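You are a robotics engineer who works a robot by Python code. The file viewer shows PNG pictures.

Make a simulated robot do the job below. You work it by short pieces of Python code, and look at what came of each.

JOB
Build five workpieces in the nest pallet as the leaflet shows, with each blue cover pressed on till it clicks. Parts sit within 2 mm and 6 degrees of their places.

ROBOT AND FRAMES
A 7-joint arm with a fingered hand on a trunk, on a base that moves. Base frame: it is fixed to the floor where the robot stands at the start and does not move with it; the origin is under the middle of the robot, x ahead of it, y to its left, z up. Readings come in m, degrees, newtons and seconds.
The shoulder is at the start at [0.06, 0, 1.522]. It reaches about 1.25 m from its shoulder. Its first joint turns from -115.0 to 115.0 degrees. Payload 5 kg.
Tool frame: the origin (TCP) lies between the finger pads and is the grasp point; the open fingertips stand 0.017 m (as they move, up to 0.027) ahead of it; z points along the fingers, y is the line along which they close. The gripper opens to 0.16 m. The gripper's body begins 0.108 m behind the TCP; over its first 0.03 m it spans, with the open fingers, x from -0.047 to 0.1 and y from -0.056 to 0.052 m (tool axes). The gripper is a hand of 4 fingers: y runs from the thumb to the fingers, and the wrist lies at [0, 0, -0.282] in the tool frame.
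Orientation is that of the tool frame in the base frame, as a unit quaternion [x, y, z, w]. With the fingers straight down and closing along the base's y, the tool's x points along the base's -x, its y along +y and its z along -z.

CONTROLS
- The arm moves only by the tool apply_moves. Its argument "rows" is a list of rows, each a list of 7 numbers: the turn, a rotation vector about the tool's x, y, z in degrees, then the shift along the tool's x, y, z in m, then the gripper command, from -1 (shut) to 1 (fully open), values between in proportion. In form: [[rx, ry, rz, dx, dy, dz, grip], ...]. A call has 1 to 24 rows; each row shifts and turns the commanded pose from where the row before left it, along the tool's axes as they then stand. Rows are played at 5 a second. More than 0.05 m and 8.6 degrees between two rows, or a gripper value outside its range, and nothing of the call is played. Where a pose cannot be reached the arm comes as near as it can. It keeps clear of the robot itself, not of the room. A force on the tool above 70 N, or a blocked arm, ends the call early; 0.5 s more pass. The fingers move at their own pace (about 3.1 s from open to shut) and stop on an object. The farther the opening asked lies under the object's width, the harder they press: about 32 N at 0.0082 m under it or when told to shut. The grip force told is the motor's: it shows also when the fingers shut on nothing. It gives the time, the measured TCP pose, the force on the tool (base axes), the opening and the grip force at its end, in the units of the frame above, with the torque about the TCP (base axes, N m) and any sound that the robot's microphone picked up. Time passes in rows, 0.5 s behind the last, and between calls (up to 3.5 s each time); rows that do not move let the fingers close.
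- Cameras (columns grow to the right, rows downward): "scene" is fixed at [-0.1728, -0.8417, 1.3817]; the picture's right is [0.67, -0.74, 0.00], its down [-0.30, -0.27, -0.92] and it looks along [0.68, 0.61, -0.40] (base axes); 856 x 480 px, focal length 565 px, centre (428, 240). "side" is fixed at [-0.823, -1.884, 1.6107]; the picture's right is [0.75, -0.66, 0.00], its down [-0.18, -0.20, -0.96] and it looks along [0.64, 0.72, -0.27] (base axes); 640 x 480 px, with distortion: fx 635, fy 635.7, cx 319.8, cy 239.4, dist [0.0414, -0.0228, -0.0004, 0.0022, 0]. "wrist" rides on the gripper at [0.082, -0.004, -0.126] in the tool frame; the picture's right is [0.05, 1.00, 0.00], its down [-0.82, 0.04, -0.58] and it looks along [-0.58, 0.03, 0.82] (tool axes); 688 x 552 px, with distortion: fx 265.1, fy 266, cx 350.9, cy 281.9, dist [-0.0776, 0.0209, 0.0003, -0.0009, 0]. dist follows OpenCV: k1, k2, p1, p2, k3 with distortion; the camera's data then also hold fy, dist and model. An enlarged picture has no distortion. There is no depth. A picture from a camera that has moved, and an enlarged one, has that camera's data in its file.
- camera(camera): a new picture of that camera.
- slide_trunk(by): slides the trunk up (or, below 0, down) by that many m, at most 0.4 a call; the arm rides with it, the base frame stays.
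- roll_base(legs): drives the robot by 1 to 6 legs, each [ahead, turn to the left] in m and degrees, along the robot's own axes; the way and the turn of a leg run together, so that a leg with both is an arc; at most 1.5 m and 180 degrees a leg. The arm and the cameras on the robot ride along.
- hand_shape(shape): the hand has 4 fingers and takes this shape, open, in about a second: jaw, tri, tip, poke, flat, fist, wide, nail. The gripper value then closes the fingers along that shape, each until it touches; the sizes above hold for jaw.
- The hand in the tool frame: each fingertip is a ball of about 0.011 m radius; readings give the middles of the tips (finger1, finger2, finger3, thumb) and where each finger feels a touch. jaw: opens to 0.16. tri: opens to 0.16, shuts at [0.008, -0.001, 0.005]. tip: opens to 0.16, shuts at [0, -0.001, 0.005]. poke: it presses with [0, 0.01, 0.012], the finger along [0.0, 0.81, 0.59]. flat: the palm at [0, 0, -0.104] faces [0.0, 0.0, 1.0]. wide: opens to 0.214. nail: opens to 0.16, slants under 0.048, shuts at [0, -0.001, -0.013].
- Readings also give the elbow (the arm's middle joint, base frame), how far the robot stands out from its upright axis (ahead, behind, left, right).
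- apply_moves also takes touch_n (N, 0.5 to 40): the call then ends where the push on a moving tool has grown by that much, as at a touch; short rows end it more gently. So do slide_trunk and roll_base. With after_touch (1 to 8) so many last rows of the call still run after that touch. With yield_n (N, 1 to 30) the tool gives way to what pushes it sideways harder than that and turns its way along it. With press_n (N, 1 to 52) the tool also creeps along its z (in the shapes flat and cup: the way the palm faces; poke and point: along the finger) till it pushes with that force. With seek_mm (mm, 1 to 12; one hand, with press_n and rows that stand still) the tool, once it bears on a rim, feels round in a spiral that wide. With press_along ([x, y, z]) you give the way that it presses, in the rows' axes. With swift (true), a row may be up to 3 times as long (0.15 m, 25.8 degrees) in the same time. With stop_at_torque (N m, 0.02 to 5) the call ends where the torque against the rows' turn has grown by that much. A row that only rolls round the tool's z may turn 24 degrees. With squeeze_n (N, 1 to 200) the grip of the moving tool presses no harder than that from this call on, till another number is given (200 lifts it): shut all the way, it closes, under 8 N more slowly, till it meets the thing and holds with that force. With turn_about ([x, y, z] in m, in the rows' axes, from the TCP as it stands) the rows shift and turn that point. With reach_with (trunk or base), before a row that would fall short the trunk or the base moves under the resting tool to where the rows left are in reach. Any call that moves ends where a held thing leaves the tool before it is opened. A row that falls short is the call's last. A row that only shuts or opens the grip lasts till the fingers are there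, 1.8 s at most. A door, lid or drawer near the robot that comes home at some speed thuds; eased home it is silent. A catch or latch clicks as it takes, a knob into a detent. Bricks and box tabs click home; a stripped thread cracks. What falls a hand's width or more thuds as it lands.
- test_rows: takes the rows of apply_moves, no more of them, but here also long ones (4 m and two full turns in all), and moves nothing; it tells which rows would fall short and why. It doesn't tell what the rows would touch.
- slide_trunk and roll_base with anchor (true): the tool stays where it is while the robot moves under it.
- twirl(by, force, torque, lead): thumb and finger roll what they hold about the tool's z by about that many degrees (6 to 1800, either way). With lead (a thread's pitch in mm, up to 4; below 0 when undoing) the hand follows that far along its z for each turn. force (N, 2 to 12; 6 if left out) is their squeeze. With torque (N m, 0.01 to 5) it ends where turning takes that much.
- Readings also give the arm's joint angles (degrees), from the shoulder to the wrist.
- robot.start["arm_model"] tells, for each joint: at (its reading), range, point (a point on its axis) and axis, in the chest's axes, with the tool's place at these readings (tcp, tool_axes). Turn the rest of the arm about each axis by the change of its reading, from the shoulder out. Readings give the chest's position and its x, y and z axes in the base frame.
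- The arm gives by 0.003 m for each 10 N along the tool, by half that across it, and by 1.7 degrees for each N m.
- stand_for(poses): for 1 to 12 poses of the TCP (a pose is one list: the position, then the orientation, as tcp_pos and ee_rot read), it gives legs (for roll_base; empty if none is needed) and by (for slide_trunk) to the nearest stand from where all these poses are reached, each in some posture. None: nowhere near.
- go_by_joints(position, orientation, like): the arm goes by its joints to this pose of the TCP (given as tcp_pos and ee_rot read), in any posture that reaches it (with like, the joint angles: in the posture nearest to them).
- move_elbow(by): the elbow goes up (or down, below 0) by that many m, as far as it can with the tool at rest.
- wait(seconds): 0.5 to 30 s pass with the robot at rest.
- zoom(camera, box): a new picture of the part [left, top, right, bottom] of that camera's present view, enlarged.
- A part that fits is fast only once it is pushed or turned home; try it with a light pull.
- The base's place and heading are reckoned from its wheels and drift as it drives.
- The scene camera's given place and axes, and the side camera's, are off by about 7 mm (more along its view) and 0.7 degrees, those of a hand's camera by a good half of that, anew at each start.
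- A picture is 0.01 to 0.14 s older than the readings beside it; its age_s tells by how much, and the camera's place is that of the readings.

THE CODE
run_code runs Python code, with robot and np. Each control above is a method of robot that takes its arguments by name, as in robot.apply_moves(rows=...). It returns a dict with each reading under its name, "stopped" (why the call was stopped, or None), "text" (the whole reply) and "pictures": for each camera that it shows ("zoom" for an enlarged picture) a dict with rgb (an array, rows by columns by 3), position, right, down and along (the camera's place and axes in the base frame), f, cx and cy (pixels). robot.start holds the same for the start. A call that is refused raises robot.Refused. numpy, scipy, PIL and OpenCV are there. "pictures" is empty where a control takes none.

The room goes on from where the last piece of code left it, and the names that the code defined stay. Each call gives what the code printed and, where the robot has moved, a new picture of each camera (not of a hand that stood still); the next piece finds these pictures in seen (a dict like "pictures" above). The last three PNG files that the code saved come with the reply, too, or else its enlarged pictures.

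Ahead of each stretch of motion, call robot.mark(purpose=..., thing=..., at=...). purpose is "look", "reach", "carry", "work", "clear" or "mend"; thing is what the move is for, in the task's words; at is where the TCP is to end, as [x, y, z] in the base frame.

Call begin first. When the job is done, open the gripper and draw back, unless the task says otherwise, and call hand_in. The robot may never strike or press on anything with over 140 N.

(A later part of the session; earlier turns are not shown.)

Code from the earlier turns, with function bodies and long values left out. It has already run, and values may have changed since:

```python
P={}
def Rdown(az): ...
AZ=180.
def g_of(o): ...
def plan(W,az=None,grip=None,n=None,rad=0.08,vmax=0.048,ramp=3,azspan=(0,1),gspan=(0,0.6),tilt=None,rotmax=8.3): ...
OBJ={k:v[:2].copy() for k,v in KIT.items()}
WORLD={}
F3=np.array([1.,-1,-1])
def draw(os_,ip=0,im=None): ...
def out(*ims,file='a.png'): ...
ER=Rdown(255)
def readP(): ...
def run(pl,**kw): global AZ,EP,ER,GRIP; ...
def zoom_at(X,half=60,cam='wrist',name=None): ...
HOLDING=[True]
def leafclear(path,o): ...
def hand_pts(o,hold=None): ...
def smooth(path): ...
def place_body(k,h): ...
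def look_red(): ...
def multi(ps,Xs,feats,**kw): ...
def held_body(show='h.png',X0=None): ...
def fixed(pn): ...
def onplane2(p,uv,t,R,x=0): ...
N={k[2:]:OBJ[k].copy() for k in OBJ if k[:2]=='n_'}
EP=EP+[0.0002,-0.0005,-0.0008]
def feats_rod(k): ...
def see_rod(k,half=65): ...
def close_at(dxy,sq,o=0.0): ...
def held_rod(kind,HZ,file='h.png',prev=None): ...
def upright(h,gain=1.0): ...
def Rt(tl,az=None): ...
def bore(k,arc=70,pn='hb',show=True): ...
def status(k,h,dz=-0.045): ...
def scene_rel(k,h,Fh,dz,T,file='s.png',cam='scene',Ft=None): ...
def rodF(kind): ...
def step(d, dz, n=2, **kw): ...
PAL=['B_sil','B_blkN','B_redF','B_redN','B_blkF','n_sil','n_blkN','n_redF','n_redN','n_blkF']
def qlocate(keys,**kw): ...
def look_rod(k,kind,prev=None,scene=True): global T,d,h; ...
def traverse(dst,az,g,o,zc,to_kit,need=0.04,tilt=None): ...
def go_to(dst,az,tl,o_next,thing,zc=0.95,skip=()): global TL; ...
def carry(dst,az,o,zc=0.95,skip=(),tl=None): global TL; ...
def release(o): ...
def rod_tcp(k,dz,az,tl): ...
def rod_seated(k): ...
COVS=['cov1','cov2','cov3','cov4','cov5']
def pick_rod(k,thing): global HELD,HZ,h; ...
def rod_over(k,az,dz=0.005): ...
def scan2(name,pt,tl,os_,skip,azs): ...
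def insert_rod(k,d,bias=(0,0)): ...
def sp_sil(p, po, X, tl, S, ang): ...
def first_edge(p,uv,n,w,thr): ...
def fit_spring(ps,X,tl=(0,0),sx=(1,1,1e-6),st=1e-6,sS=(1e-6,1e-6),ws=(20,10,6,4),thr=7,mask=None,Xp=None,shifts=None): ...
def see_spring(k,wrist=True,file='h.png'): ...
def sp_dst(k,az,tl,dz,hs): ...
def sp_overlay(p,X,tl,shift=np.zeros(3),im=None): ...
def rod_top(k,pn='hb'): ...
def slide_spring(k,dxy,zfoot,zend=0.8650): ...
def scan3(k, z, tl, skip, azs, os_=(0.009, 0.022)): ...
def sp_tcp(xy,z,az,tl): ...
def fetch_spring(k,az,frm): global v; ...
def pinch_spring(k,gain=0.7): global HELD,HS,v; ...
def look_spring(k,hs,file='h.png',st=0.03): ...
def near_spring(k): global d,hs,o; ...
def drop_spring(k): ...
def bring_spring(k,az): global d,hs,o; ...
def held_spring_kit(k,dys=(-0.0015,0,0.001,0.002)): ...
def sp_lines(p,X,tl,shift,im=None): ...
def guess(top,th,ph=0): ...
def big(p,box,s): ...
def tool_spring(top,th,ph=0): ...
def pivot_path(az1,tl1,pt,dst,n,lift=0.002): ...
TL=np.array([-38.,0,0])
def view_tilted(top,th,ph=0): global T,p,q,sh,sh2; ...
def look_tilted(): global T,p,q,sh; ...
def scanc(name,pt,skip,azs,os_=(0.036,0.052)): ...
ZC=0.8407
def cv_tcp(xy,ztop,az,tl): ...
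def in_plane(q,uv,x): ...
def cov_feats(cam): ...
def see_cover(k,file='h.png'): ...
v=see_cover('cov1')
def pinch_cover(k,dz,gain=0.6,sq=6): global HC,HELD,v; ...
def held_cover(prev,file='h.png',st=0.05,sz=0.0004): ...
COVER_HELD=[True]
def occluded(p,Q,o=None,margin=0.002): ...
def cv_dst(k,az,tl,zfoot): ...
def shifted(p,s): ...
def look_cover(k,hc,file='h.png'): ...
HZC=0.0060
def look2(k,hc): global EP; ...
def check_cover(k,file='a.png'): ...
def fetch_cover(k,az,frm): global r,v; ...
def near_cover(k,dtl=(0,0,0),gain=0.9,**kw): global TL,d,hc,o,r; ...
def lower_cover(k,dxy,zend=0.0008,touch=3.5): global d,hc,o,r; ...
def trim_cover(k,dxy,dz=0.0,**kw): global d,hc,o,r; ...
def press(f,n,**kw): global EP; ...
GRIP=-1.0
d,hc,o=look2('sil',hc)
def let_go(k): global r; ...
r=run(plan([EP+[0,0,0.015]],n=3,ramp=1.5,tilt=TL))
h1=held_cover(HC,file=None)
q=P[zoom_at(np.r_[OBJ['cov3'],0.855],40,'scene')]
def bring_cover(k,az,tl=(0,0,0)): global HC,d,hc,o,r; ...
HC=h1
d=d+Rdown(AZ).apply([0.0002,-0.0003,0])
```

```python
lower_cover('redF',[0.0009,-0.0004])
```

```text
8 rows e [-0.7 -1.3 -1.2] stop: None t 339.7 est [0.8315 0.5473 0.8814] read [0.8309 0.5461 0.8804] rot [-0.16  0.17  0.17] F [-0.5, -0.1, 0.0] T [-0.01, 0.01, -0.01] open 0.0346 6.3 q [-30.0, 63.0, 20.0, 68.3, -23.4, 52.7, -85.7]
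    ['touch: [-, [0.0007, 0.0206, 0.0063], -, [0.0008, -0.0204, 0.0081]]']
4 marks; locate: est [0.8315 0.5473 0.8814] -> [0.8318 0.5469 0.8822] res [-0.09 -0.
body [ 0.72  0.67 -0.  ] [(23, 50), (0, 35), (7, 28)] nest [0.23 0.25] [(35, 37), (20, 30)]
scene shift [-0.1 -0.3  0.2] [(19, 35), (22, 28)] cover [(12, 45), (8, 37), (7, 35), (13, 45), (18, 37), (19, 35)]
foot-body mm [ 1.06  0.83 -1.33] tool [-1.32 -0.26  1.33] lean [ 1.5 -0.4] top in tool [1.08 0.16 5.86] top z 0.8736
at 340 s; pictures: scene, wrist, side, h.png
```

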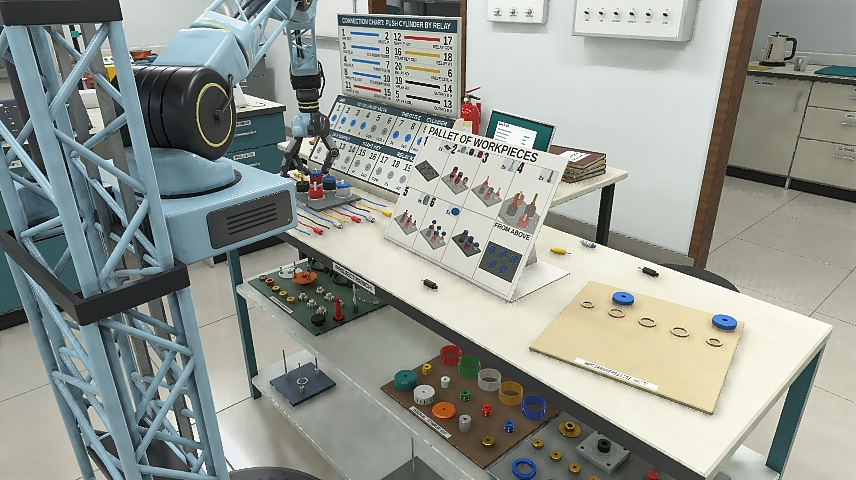

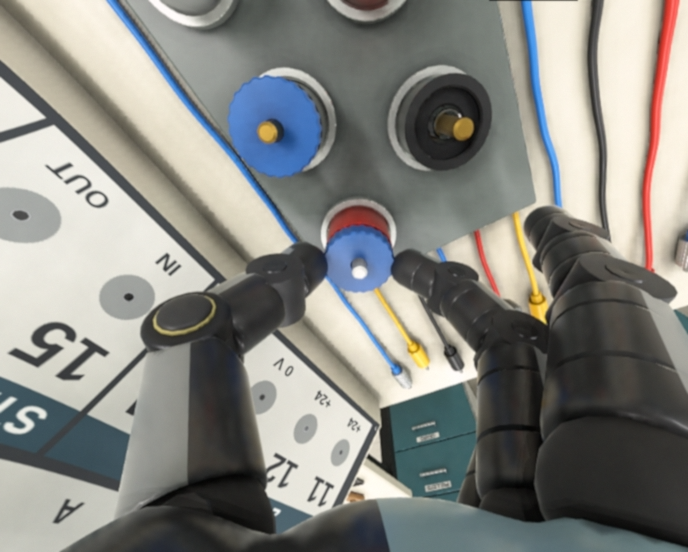

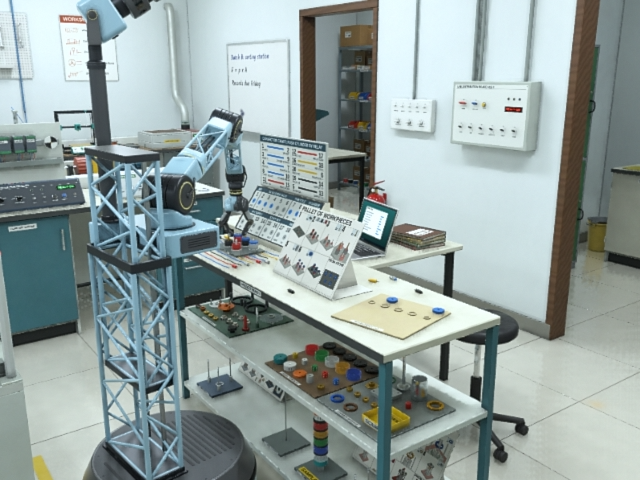

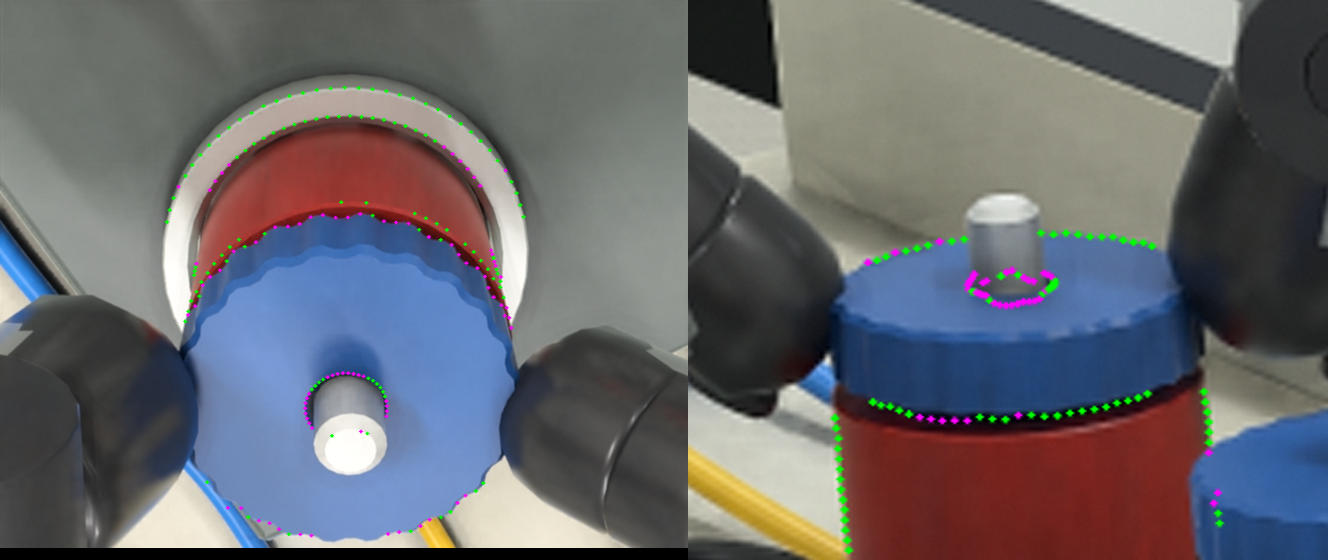

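```python
robot.mark(purpose='work',thing='blue cover',at=np.r_[EP[:2],0.8775].tolist())
r=press(7,5)
qlocate(PAL);d,hc,o=look2('redF',hc)
```

```text
['time: 340.9', 'tcp_pos: [0.8305, 0.5452, 0.8768]', 'wrist_force: [-1.4, -1.2, 4.7]', 'mean force: [-0.69, -1.17, 4.04]', 'wrist_torque: [0.01, 0.04, 0.0]', 'opening: 0.035', 'grip_force: 6.2', 'touch: [-, [0.0012, 0.0201, 0.0065], -, [0.0, -0.0204, 0.0057]]', 'heard: snap'] None
sank 3.3
5 marks; locate: est [0.8326 0.5478 0.8771] -> [0.8319 0.5472 0.8788] res [-0.05 -0.
body [0.76 1.21 0.  ] [(26, 50), (0, 35), (5, 28)] nest [-0.01  0.14] [(31, 37), (19, 30)]
scene shift [-0.6 -1.2  0.3] [(17, 35), (21, 28)] cover [(16, 45), (8, 37), (15, 35), (17, 45), (19, 37), (25, 35)]
foot-body mm [ 0.03 -0.02 -2.68] tool [-0.   -0.    2.68] lean [ 1.1 -0.2] top in tool [0.83 0.52 5.54] top z 0.8722
at 341 s; pictures: scene, wrist, side, h.png
```

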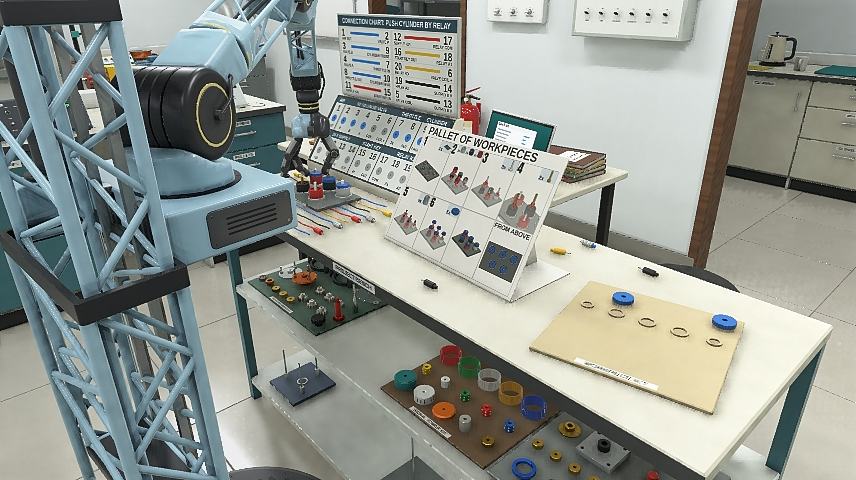

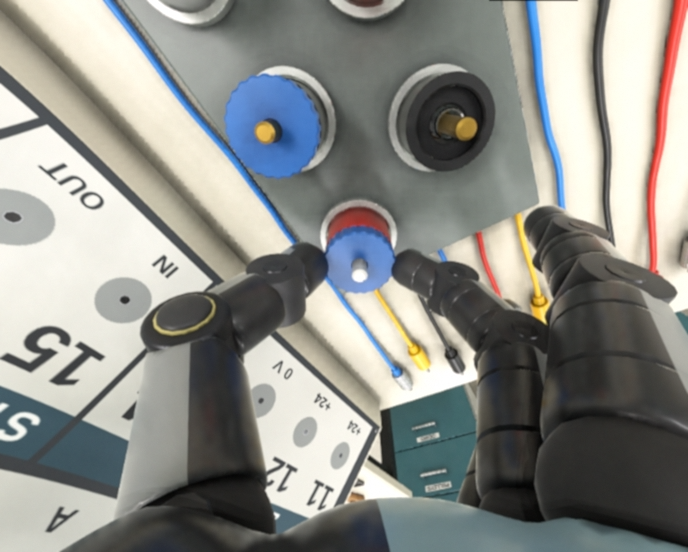

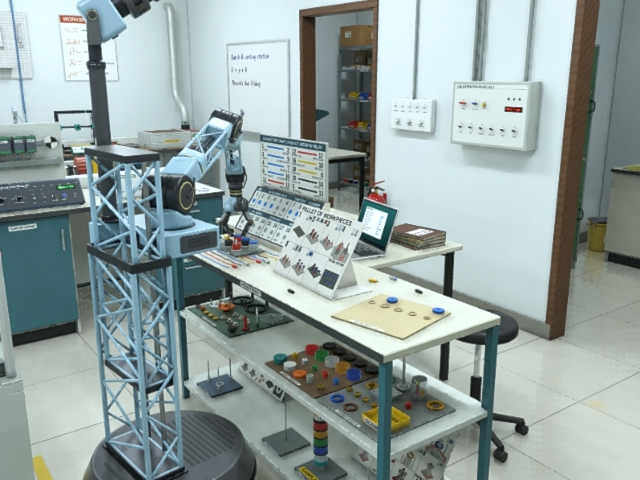

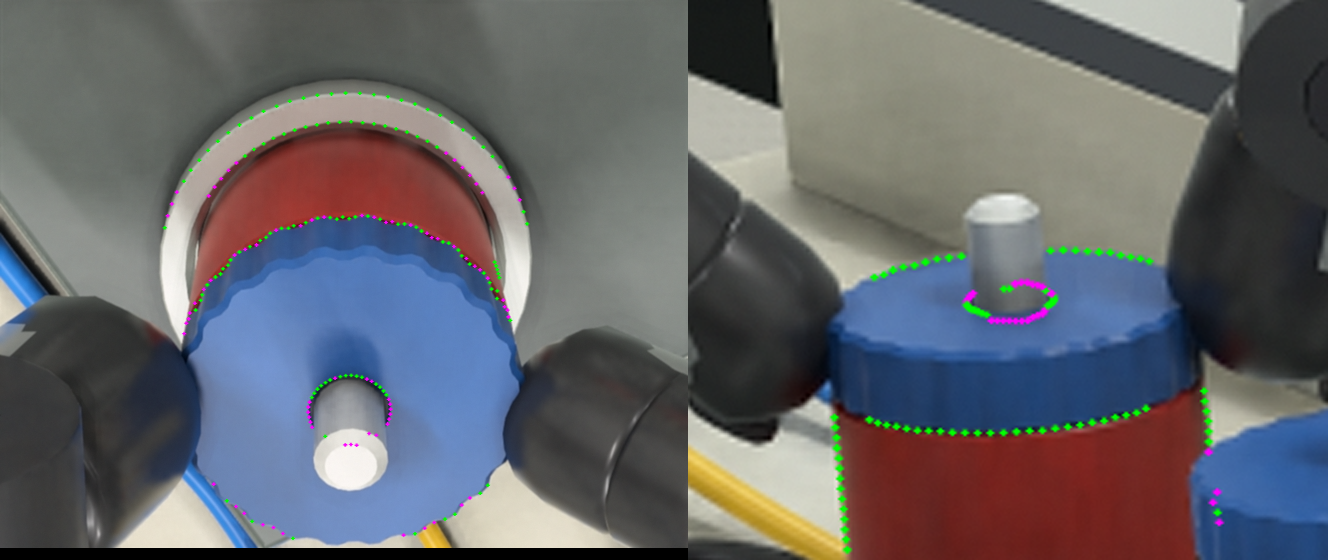

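```python
def let_go(k):
    global r,EP
    t=EP+[0,0,0.0025];robot.mark(purpose='clear',thing='blue cover',at=t.tolist())
    r=run(([(t,ER,GRIP),(t,ER,g_of(0.049))],AZ));HOLDING[0]=False;COVER_HELD[0]=False;EP[2]=readP()[2]+0.0005
    check_cover(k);WORLD['B_'+k]=(N[k],0.02,0.8722)
    if 'B_'+k in PAL: PAL.remove('B_'+k)
let_go('redF')
CV_T=[-0.5,0,0];ZC0=ZC
def fetch_cover(k,az,frm):
    global v,r
    COVER_HELD[0]=False
    dst=cv_tcp(OBJ[k],ZC+0.020,az,CV_T)+[0.0015,0.001,0.001]
    go_to(dst,az,CV_T,0.05,'blue cover',skip=['R_'+frm,'B_'+frm])
    qlocate(COVS);v=see_cover(k);c=EP+ER.apply(v);print('  vs map',np.round((c[:2]-OBJ[k])*1000,1));assert np.linalg.norm(c[:2]-OBJ[k])<0.004
    t=cv_tcp(c[:2],ZC-0.0001,AZ,TL)
    robot.mark(purpose='reach',thing='blue cover',at=t.tolist())
    r=run(plan([t+[0,0,0.55*(EP[2]-t[2])],t],n=6,ramp=2.5,rad=0.004,tilt=TL),touch_n=6)
    qlocate(COVS);v=see_cover(k);print(r['fingertips'])
fetch_cover('cov5',178,'redF')
```

```text
2 rows e [-0.8 -1.5 -3.6] stop: None t 342.8 est [0.8322 0.5475 0.88  ] read [0.8315 0.5461 0.8767] rot [-0.13  0.23  0.15] F [-0.4, -0.5, 0.2] T [0.0, -0.03, -0.03] open 0.049 0.0 q [-30.0, 63.3, 19.9, 68.1, -23.5, 52.5, -85.7]
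redF X [830.78 546.25 872.48] tilt [ 1.  -0.8] dr [ 0.    0.01 -0.02 -0.05  0.02] sd [0.24 0.32 0.13] [0.2 0.2] [(29, 35), (35, 35), (28, 28), (20, 28), (22, 28)]
path 1.42 via [0.66, 0.13] [0.62, -0.52] (0.18, 0.82) fixture clearance 0.041
clearance (np.float64(14.8), 'cov5')
24 rows swift e [-2.5 -2.4 -0.3] stop: None t 348.4 est [ 0.814  -0.6524  0.8674] read [ 0.814  -0.6524  0.8674] rot [-0.11 -0.01  0.16] F [0.2, -0.7, 0.0] T [0.01, 0.03, 0.04] open 0.049 0.1 q [44.8, 70.5, -4.5, 50.2, 5.4, 59.9, -136.8]
2 marks; locate: est [ 0.814  -0.6524  0.8674] -> [ 0.814  -0.6531  0.8679] res [-0.
cov5 X [ 814.68 -650.9   840.7 ] tilt [0. 0.] dr [0.01 0.01 0.06] sd [0.04 0.03 0.  ] [0. 0.] [(40, 45), (10, 37), (8, 35)]
  top in tool [-0.62  1.95 27.21]
  vs map [0.1 0. ]
6 rows e [-1.6  1.1  1.2] stop: None t 350.0 est [ 0.8148 -0.6509  0.8468] read [ 0.8135 -0.6499  0.8478] rot [-0.17 -0.08  0.19] F [0.0, -0.1, 0.4] T [-0.03, 0.01, 0.02] open 0.049 0.0 q [44.7, 71.7, -4.3, 50.4, 5.3, 58.4, -136.6]
1 marks; locate: est [ 0.8148 -0.6509  0.8468] -> [ 0.8145 -0.6496  0.8466] res [ 0.
cov5 X [ 814.58 -651.    840.7 ] tilt [-0.  0.] dr [-0.02 -0.06 -0.04] sd [0.03 0.03 0.  ] [0. 0.] [(43, 45), (9, 37), (7, 35)]
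  top in tool [-0.11 -1.45  5.9 ]
[[0.03, 0.1243, -0.0154], [-0.0006, 0.0349, 0.0071], [-0.0298, 0.1248, -0.0153], [0.0001, -0.0367, 0.0041]]
at 350 s; pictures: scene, wrist, side, a.png, h.png
```

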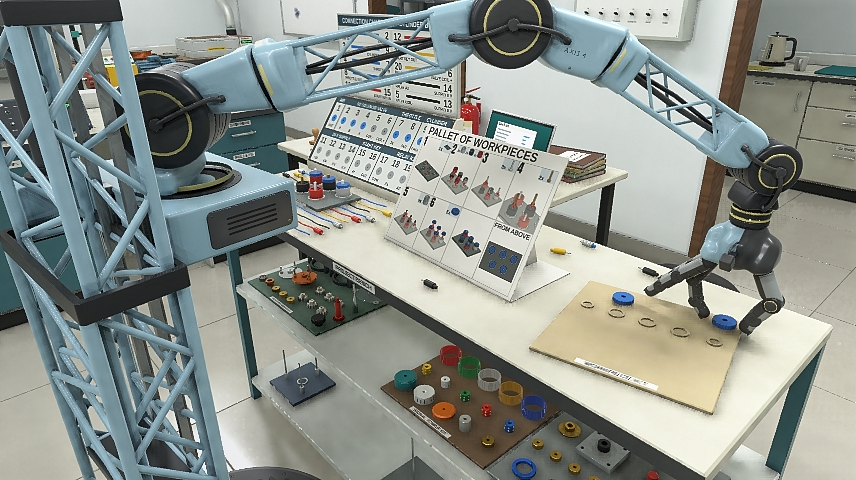

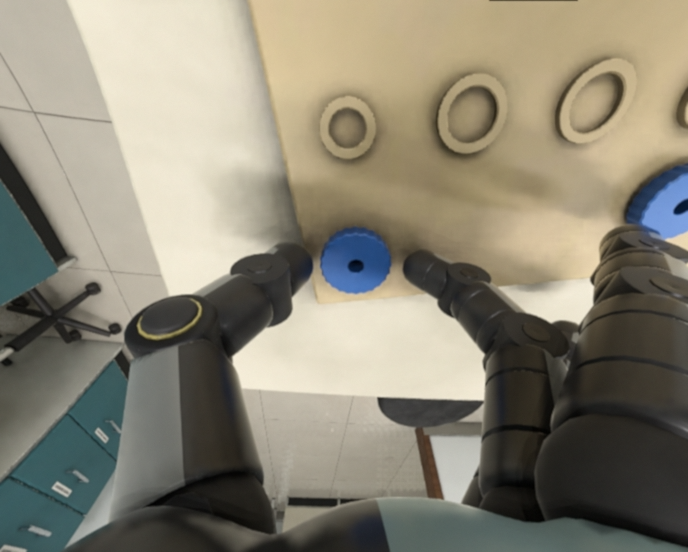

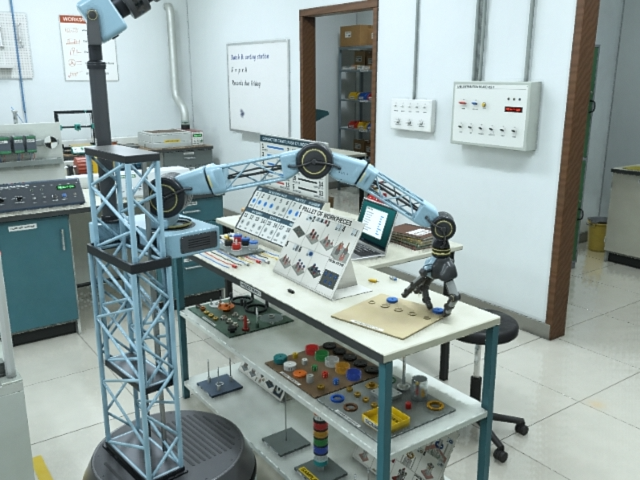

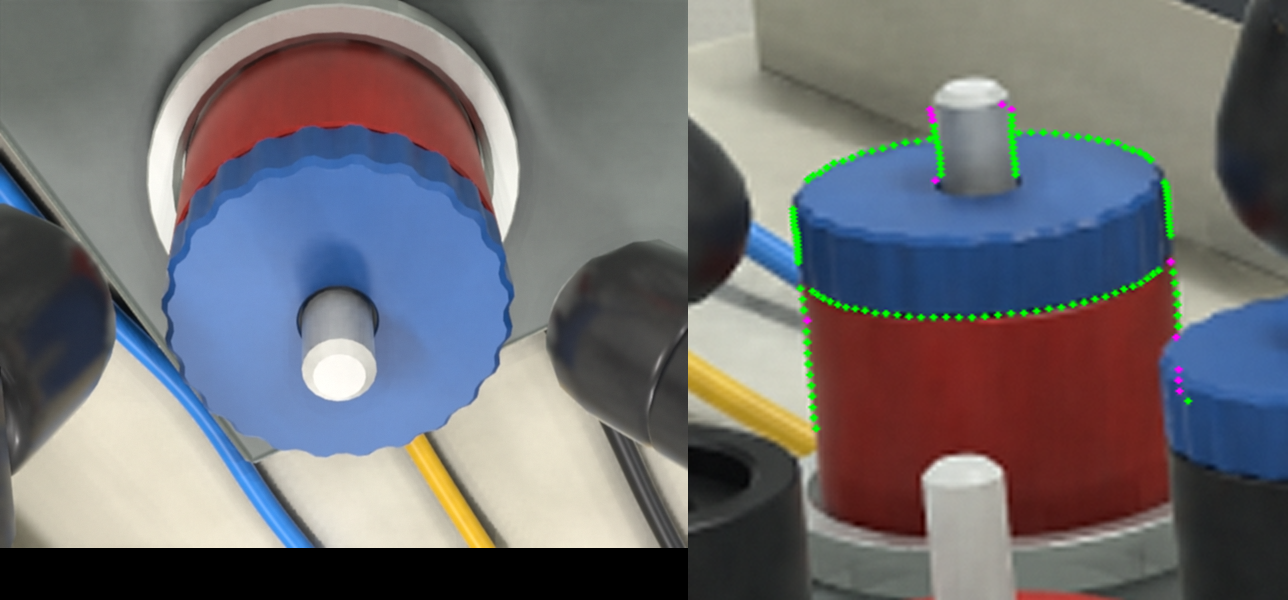

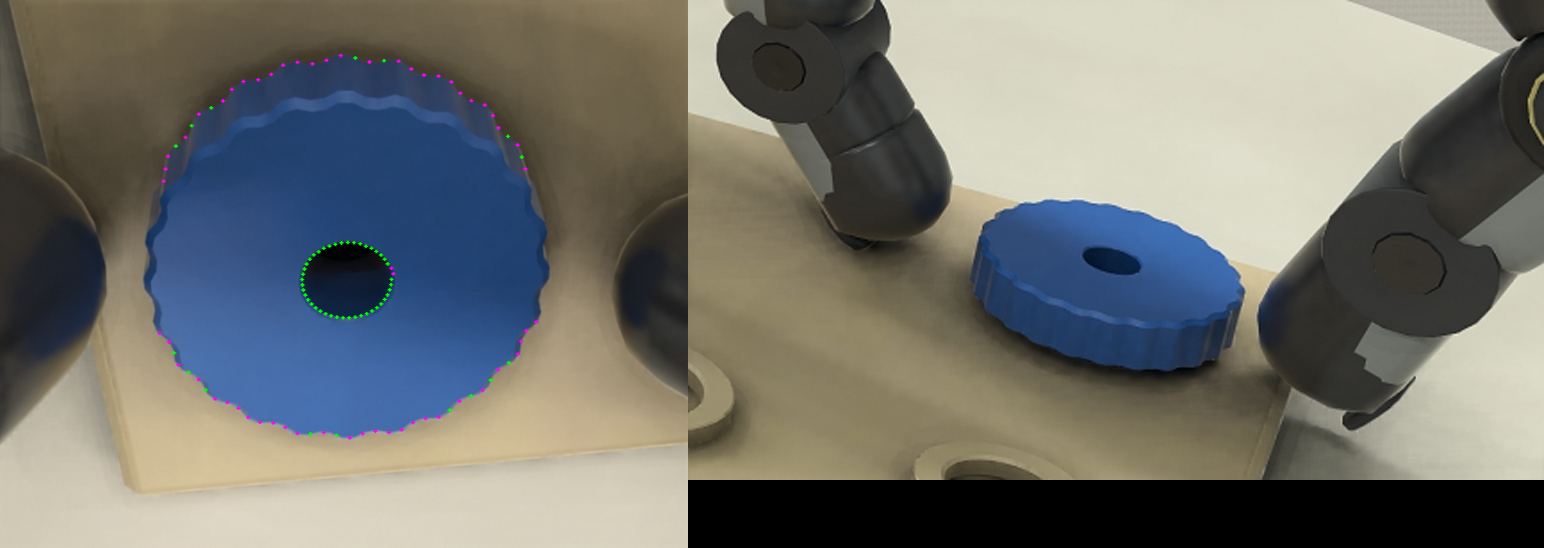

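```python
pinch_cover('cov5',0.0007,0.6,sq=6)
HC=held_cover(dict(X=np.r_[(v*F3)[:2],-0.006],tl=np.array([0.009,0])),st=0.002,file=None)
```

```text
trim [ 0.28 -0.88 -0.71]
2 rows e [0.5 0.1 0.8] stop: None t 351.5 est [ 0.8148 -0.6505  0.846 ] read [ 0.8153 -0.6504  0.8467] rot [-0.09 -0.06  0.25] F [0.8, 0.3, 0.5] T [-0.01, 0.0, 0.03] open 0.0355 6.2 q [44.7, 71.9, -4.2, 50.0, 5.3, 58.5, -136.6]
    ['touch: [-, [0.0002, 0.0184, 0.0064], -, [0.0006, -0.0199, 0.0073]]']
    tips [[0.0303, 0.1115, -0.0048], [0.0001, 0.0269, 0.0057], [-0.0294, 0.1116, -0.0048], [0.0003, -0.03, 0.0039]]
0 marks; locate: est [ 0.8148 -0.6505  0.846 ] -> [ 0.8148 -0.6505  0.846 ] res []
cov5 X [ 814.59 -650.78  840.7 ] tilt [0. 0.] dr [ 0.01 -0.01  0.03] sd [0.03 0.03 0.  ] [0. 0.] [(40, 45), (7, 37), (8, 35)]
  top in tool [ 0.23 -0.36  5.27]
held X [-0.03  0.37 -5.63] tilt [ 0.5 -0. ] dr [0.02 0.06 0.06] sd [0.18 0.03 0.29] [0.1 0.1] [(39, 45), (6, 37), (6, 35)]
   hole px [335.7 303.1]
at 351 s; pictures: scene, wrist, side, h.png
```

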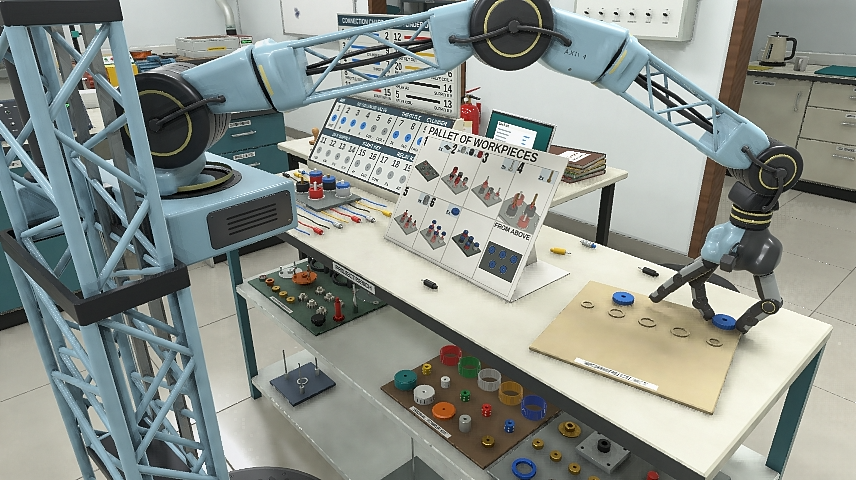

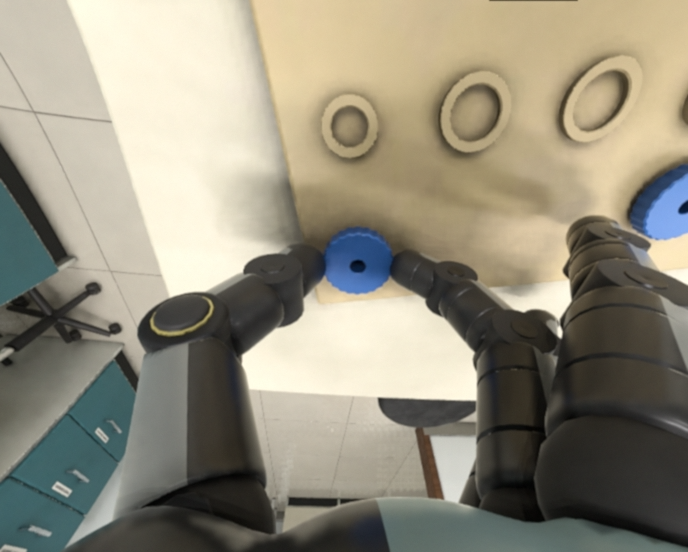

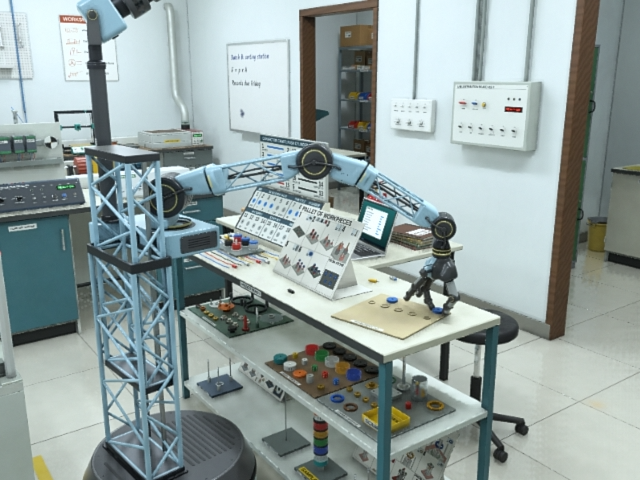

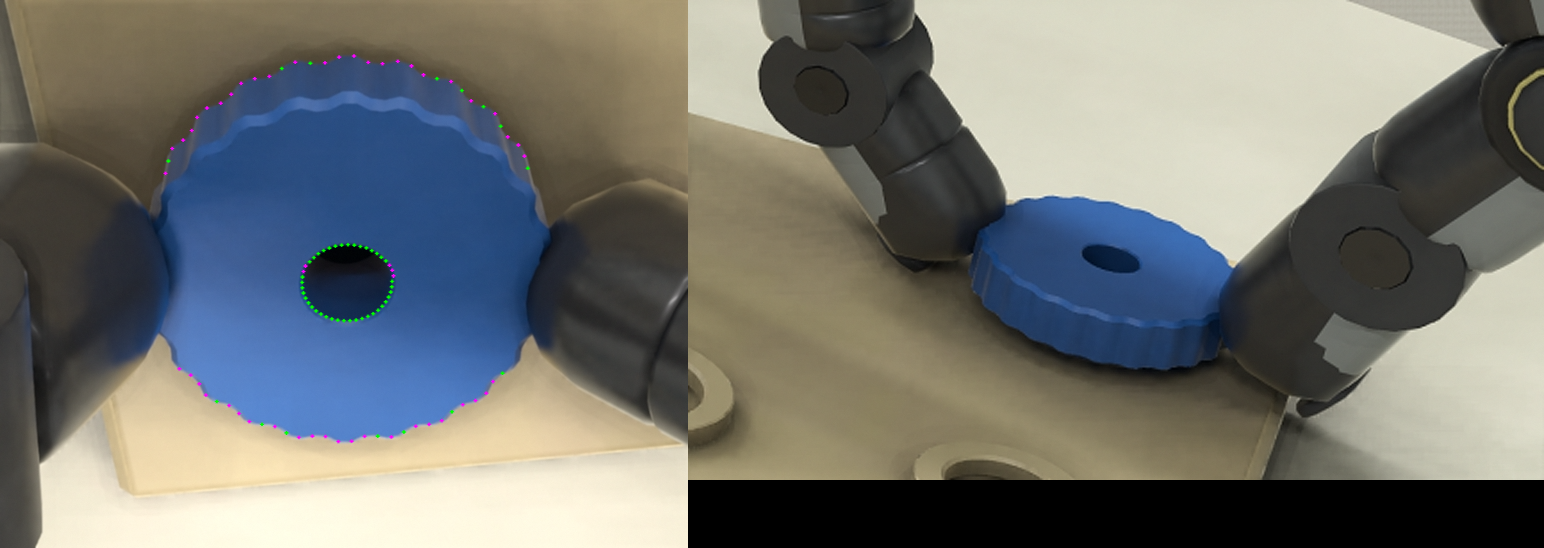

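```python
bring_cover('blkN',214,(-0.3,0,0))
```

```text
path 1.364 via [0.62, -0.52] [0.66, 0.13] (0.15, 0.65) fixture clearance 0.0457
clearance (np.float64(19.4), 'R_blkN')
24 rows swift e [ 3.1  2.3 -0.9] stop: None t 357.1 est [0.7603 0.518  0.9083] read [0.7603 0.518  0.9083] rot [-0.13  0.07  0.25] F [-0.2, 0.2, 0.1] T [0.03, 0.02, 0.0] open 0.0338 6.3 q [-28.5, 54.2, 21.3, 84.3, -23.7, 46.0, -65.4]
    ['touch: [-, [-0.0004, 0.0188, 0.0071], -, [0.0002, -0.0202, 0.0086]]']
    tips [[0.0301, 0.095, 0.0034], [0.0001, 0.0269, 0.0057], [-0.0294, 0.0972, 0.0035], [0.0003, -0.03, 0.0039]]
4 marks; locate: est [0.7603 0.518  0.9083] -> [0.7607 0.519  0.9087] res [ 0.38 -0.
held X [-0.14  0.42 -5.81] tilt [-1.8  0.5] dr [ 0.1   0.01 -0.03] sd [0.19 0.04 0.31] [0.4 0.4] [(26, 45), (8, 37), (3, 35)]
   hole px [335. 303.]
body [ 0.42 -0.16 -0.  ] [(46, 50), (26, 35), (11, 28)] nest [-0.03 -0.07] [(32, 37), (19, 30)]
scene shift [-0.2  0.  -0.1] [(10, 35), (27, 28), (24, 42), (27, 30)] cover [(31, 45), (6, 37), (10, 35), (25, 45), (20, 37), (11, 35)]
foot-body mm [ 2.41  2.9  27.03] tool [ -3.62   1.2  -27.02] lean [ 1.1 -3.5] top in tool [-0.18 -0.38  5.96] top z 0.9019
at 357 s; pictures: scene, wrist, side, h.png
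```

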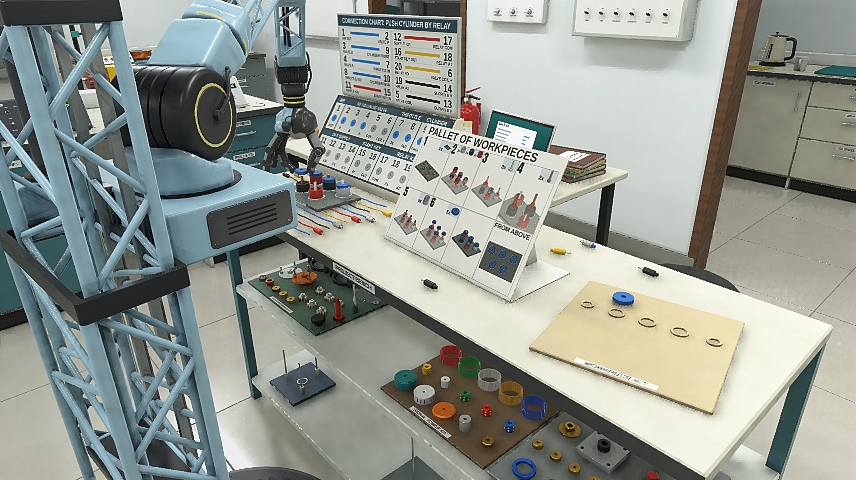

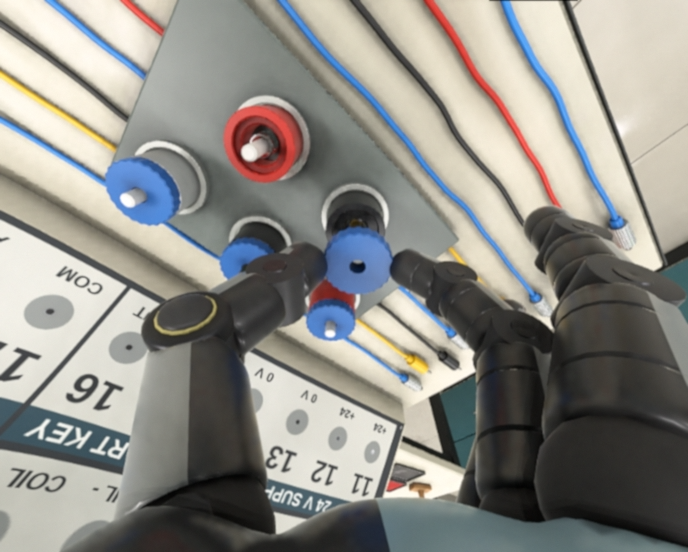

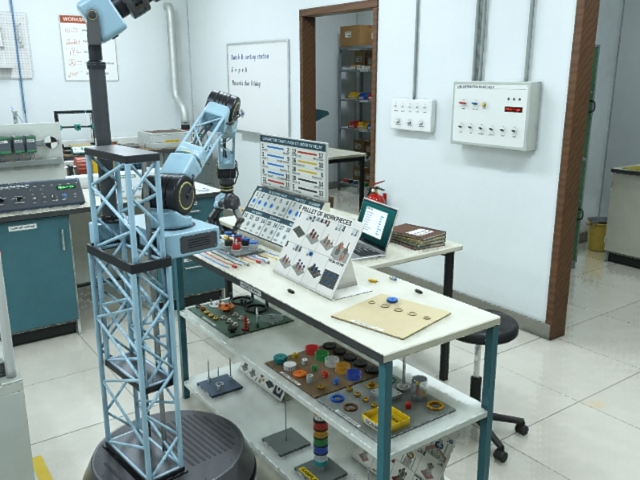

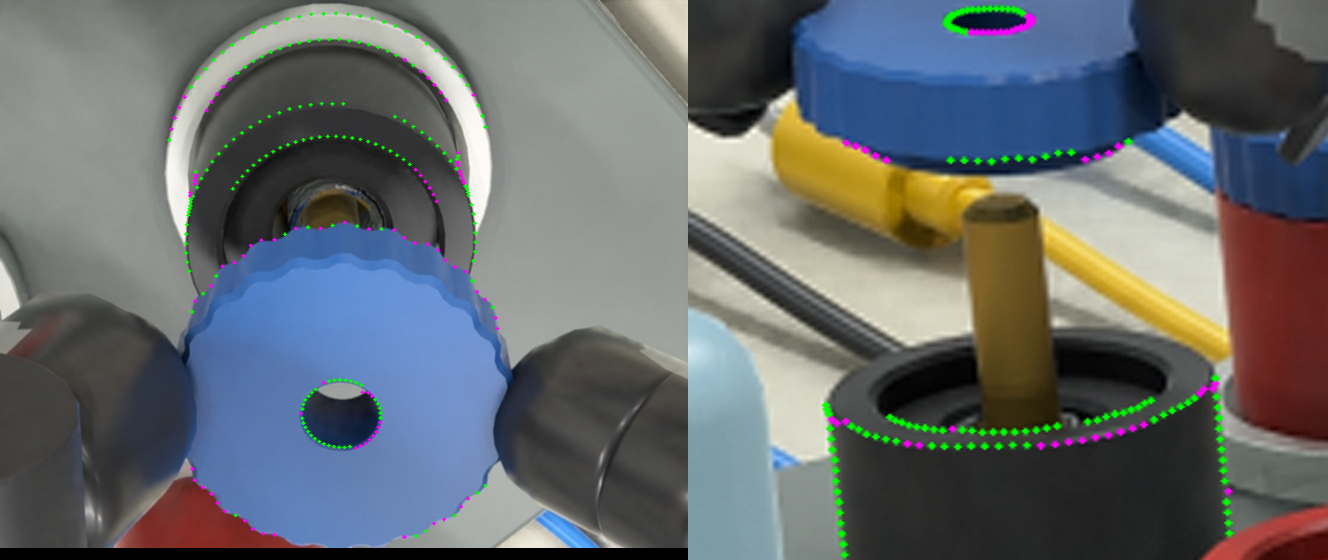

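```python
d=d+Rdown(AZ).apply([0.0002,-0.0002,0])
near_cover('blkN',(3.0,0,0))
```

```text
3 rows e [ 0.1 -2.   0.9] stop: None t 358.1 est [0.7584 0.5174 0.902 ] read [0.7585 0.5156 0.9029] rot [-0.04  0.12  0.22] F [0.1, -1.1, 0.8] T [0.01, 0.01, -0.03] open 0.0338 6.6 q [-30.9, 54.0, 19.2, 84.6, -25.3, 46.4, -63.1]
    ['touch: [-, [-0.0003, 0.0191, 0.0062], -, [0.0009, -0.0198, 0.0083]]']
5 marks; locate: est [0.7584 0.5174 0.902 ] -> [0.7579 0.5162 0.9034] res [ 0.32 -0.
body [ 0.38 -0.17 -0.  ] [(26, 50), (25, 35), (23, 28)] nest [-0.12 -0.14] [(34, 37), (19, 30)]
scene shift [-0.1  0.  -0.1] [(8, 35), (27, 28), (23, 42), (25, 30)] cover [(29, 45), (7, 37), (8, 35), (34, 45), (24, 37), (14, 35)]
foot-body mm [ 0.29 -0.78 21.81] tool [  0.2   -1.83 -21.75] lean [ 0.9 -0.1] top in tool [-0.27 -0.43  5.99] top z 0.8967
at 358 s; pictures: scene, wrist, side, h.png
```

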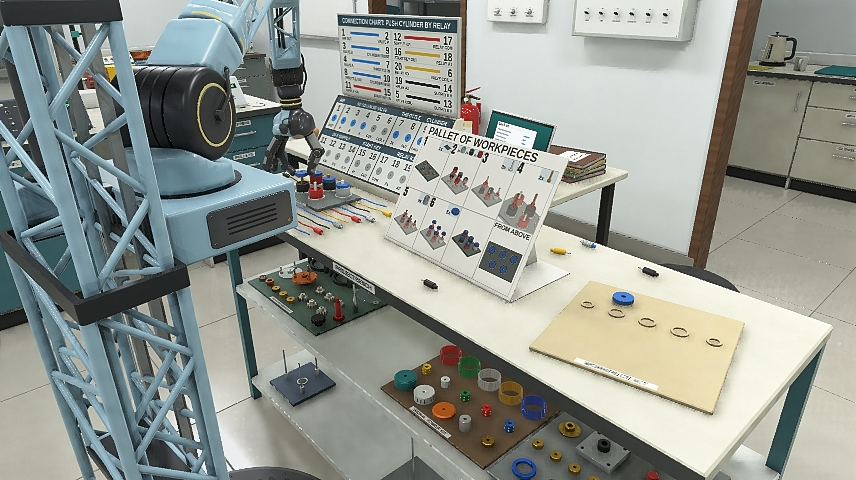

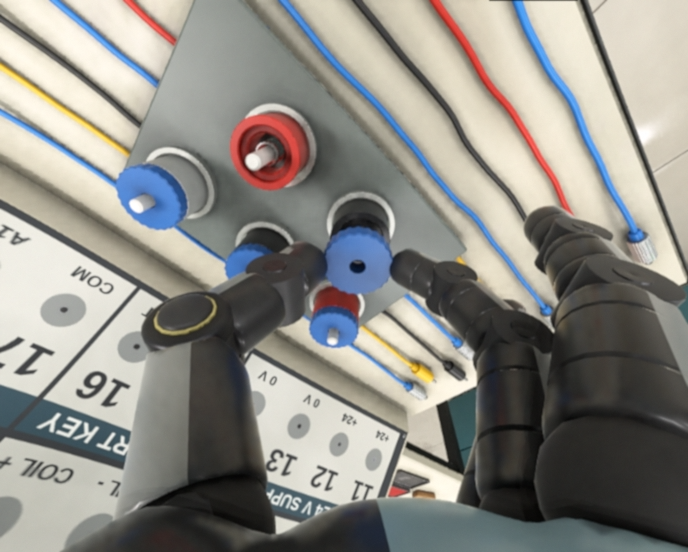

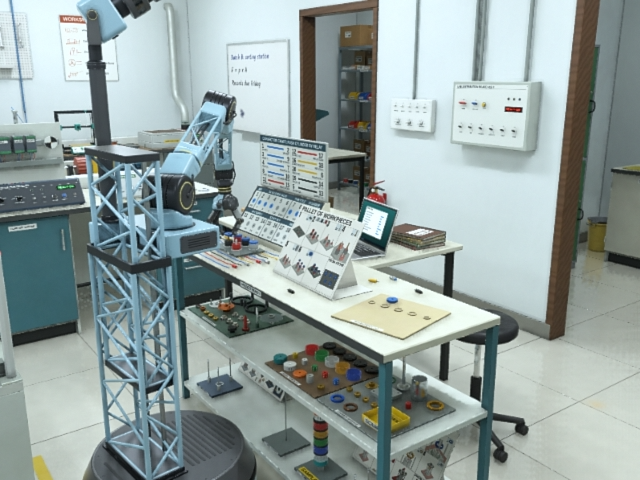

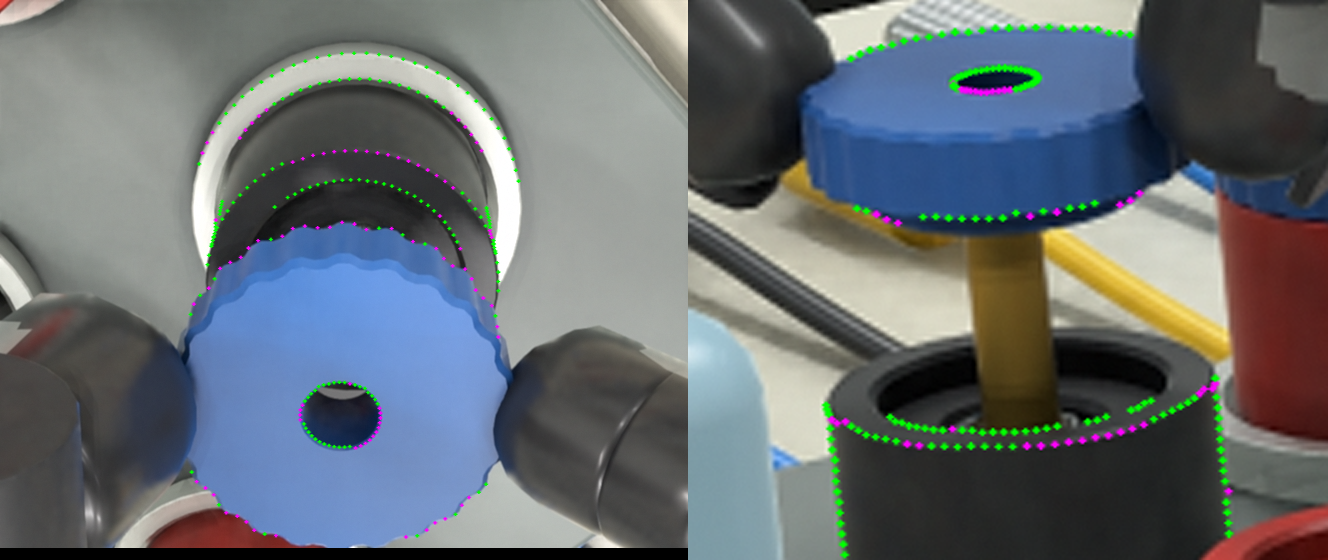

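```python
lower_cover('blkN',[0.0004,-0.0009],0.0010)
```

```text
8 rows e [-0.4 -1.3 -0.2] stop: None t 360.1 est [0.7577 0.517  0.8818] read [0.7574 0.5159 0.8816] rot [-0.08  0.13  0.24] F [-0.1, -0.1, -0.4] T [-0.01, -0.01, 0.01] open 0.0338 6.0 q [-31.3, 55.6, 18.7, 84.4, -25.8, 45.0, -62.7]
    ['touch: [-, [-0.0005, 0.0199, 0.007], -, [0.0001, -0.0198, 0.0076]]']
4 marks; locate: est [0.7577 0.517  0.8818] -> [0.7572 0.5159 0.8824] res [ 0.21 -0.
body [0. 0. 0.] [(0, 50), (0, 35), (0, 28)] nest [-0.14 -0.12] [(34, 37), (19, 30)]
scene shift [0.4 0.  0.2] [(28, 35), (26, 28)] cover [(12, 45), (7, 37), (8, 35), (18, 45), (18, 37), (9, 35)]
foot-body mm [ 0.26 -0.86  0.43] tool [ 0.27 -0.88 -0.39] lean [ 1.6 -0.6] top in tool [-0.18 -0.37  5.94] top z 0.8753
at 360 s; pictures: scene, wrist, side, h.png
```

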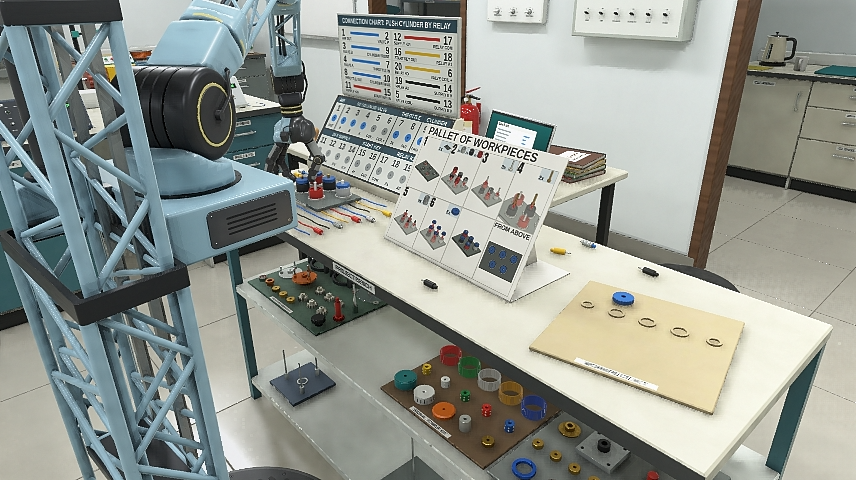

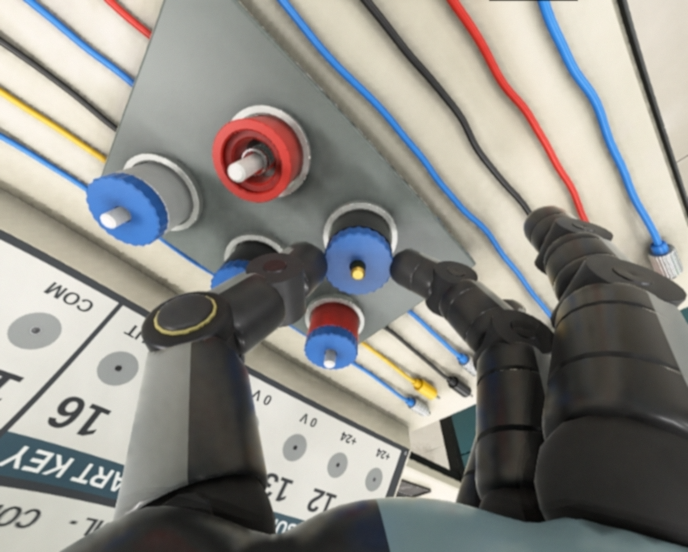

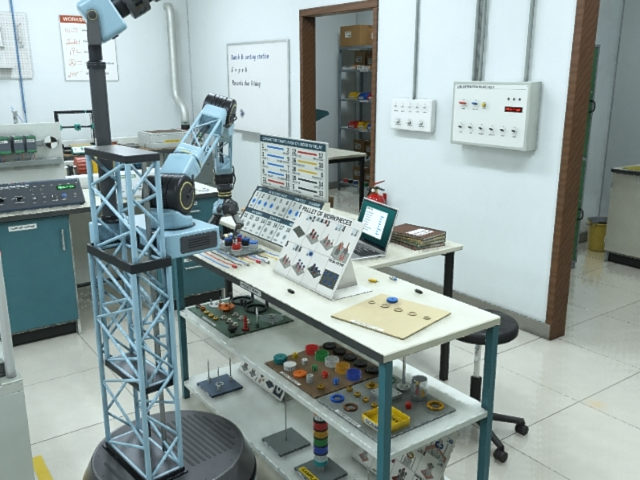

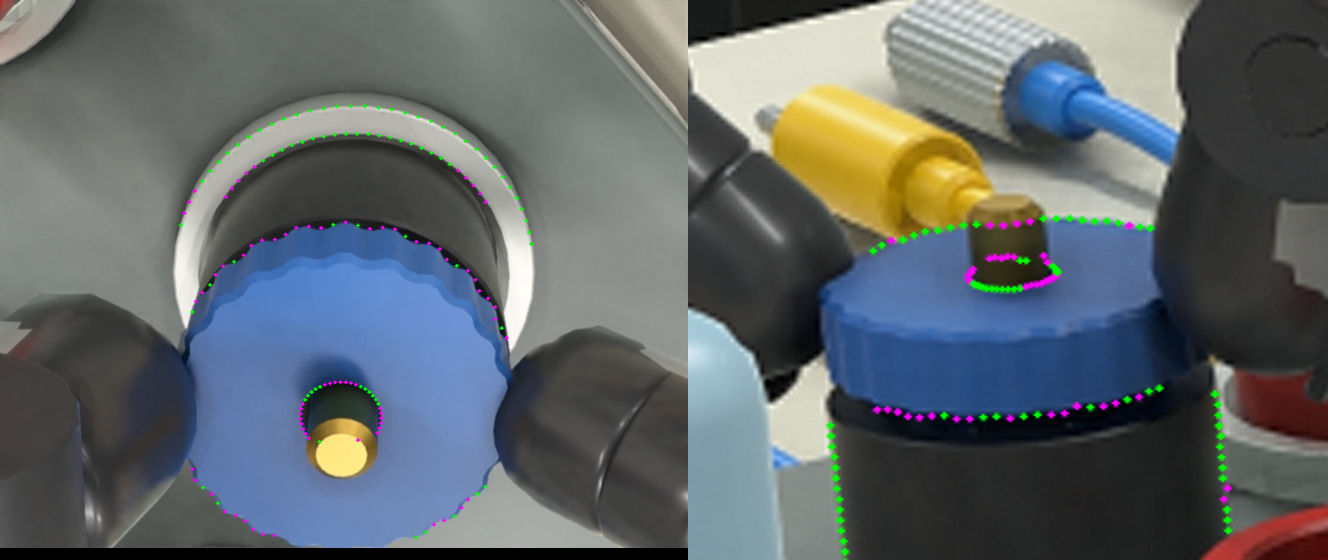

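```python
trim_cover('blkN',[-0.0005,-0.0011],0.0002)
```

```text
1 rows e [ 0.  -1.8  1.1] stop: None t 360.6 est [0.7582 0.5171 0.8811] read [0.7582 0.5154 0.8821] rot [0.04 0.2  0.25] F [0.5, 0.7, -0.9] T [0.01, 0.01, 0.03] open 0.0338 5.6 q [-31.3, 55.6, 18.7, 84.4, -25.8, 45.0, -62.7]
    ['touch: [-, [0.0003, 0.0191, 0.0074], -, [0.0001, -0.0196, 0.0079]]']
4 marks; locate: est [0.7582 0.5171 0.8811] -> [0.7572 0.5164 0.8828] res [ 0.25 -0.
body [ 0.83  0.25 -0.  ] [(0, 50), (0, 35), (7, 28)] nest [-0.1  -0.08] [(34, 37), (20, 30)]
scene shift [0.3 0.  0.2] [(28, 35), (27, 28)] cover [(10, 45), (6, 37), (10, 35), (21, 45), (19, 37), (10, 35)]
foot-body mm [ 0.31 -0.36  0.47] tool [-0.06 -0.5  -0.45] lean [ 1.4 -0.5] top in tool [-0.11 -0.4   5.93] top z 0.8754
at 361 s; pictures: scene, wrist, side, h.png
```

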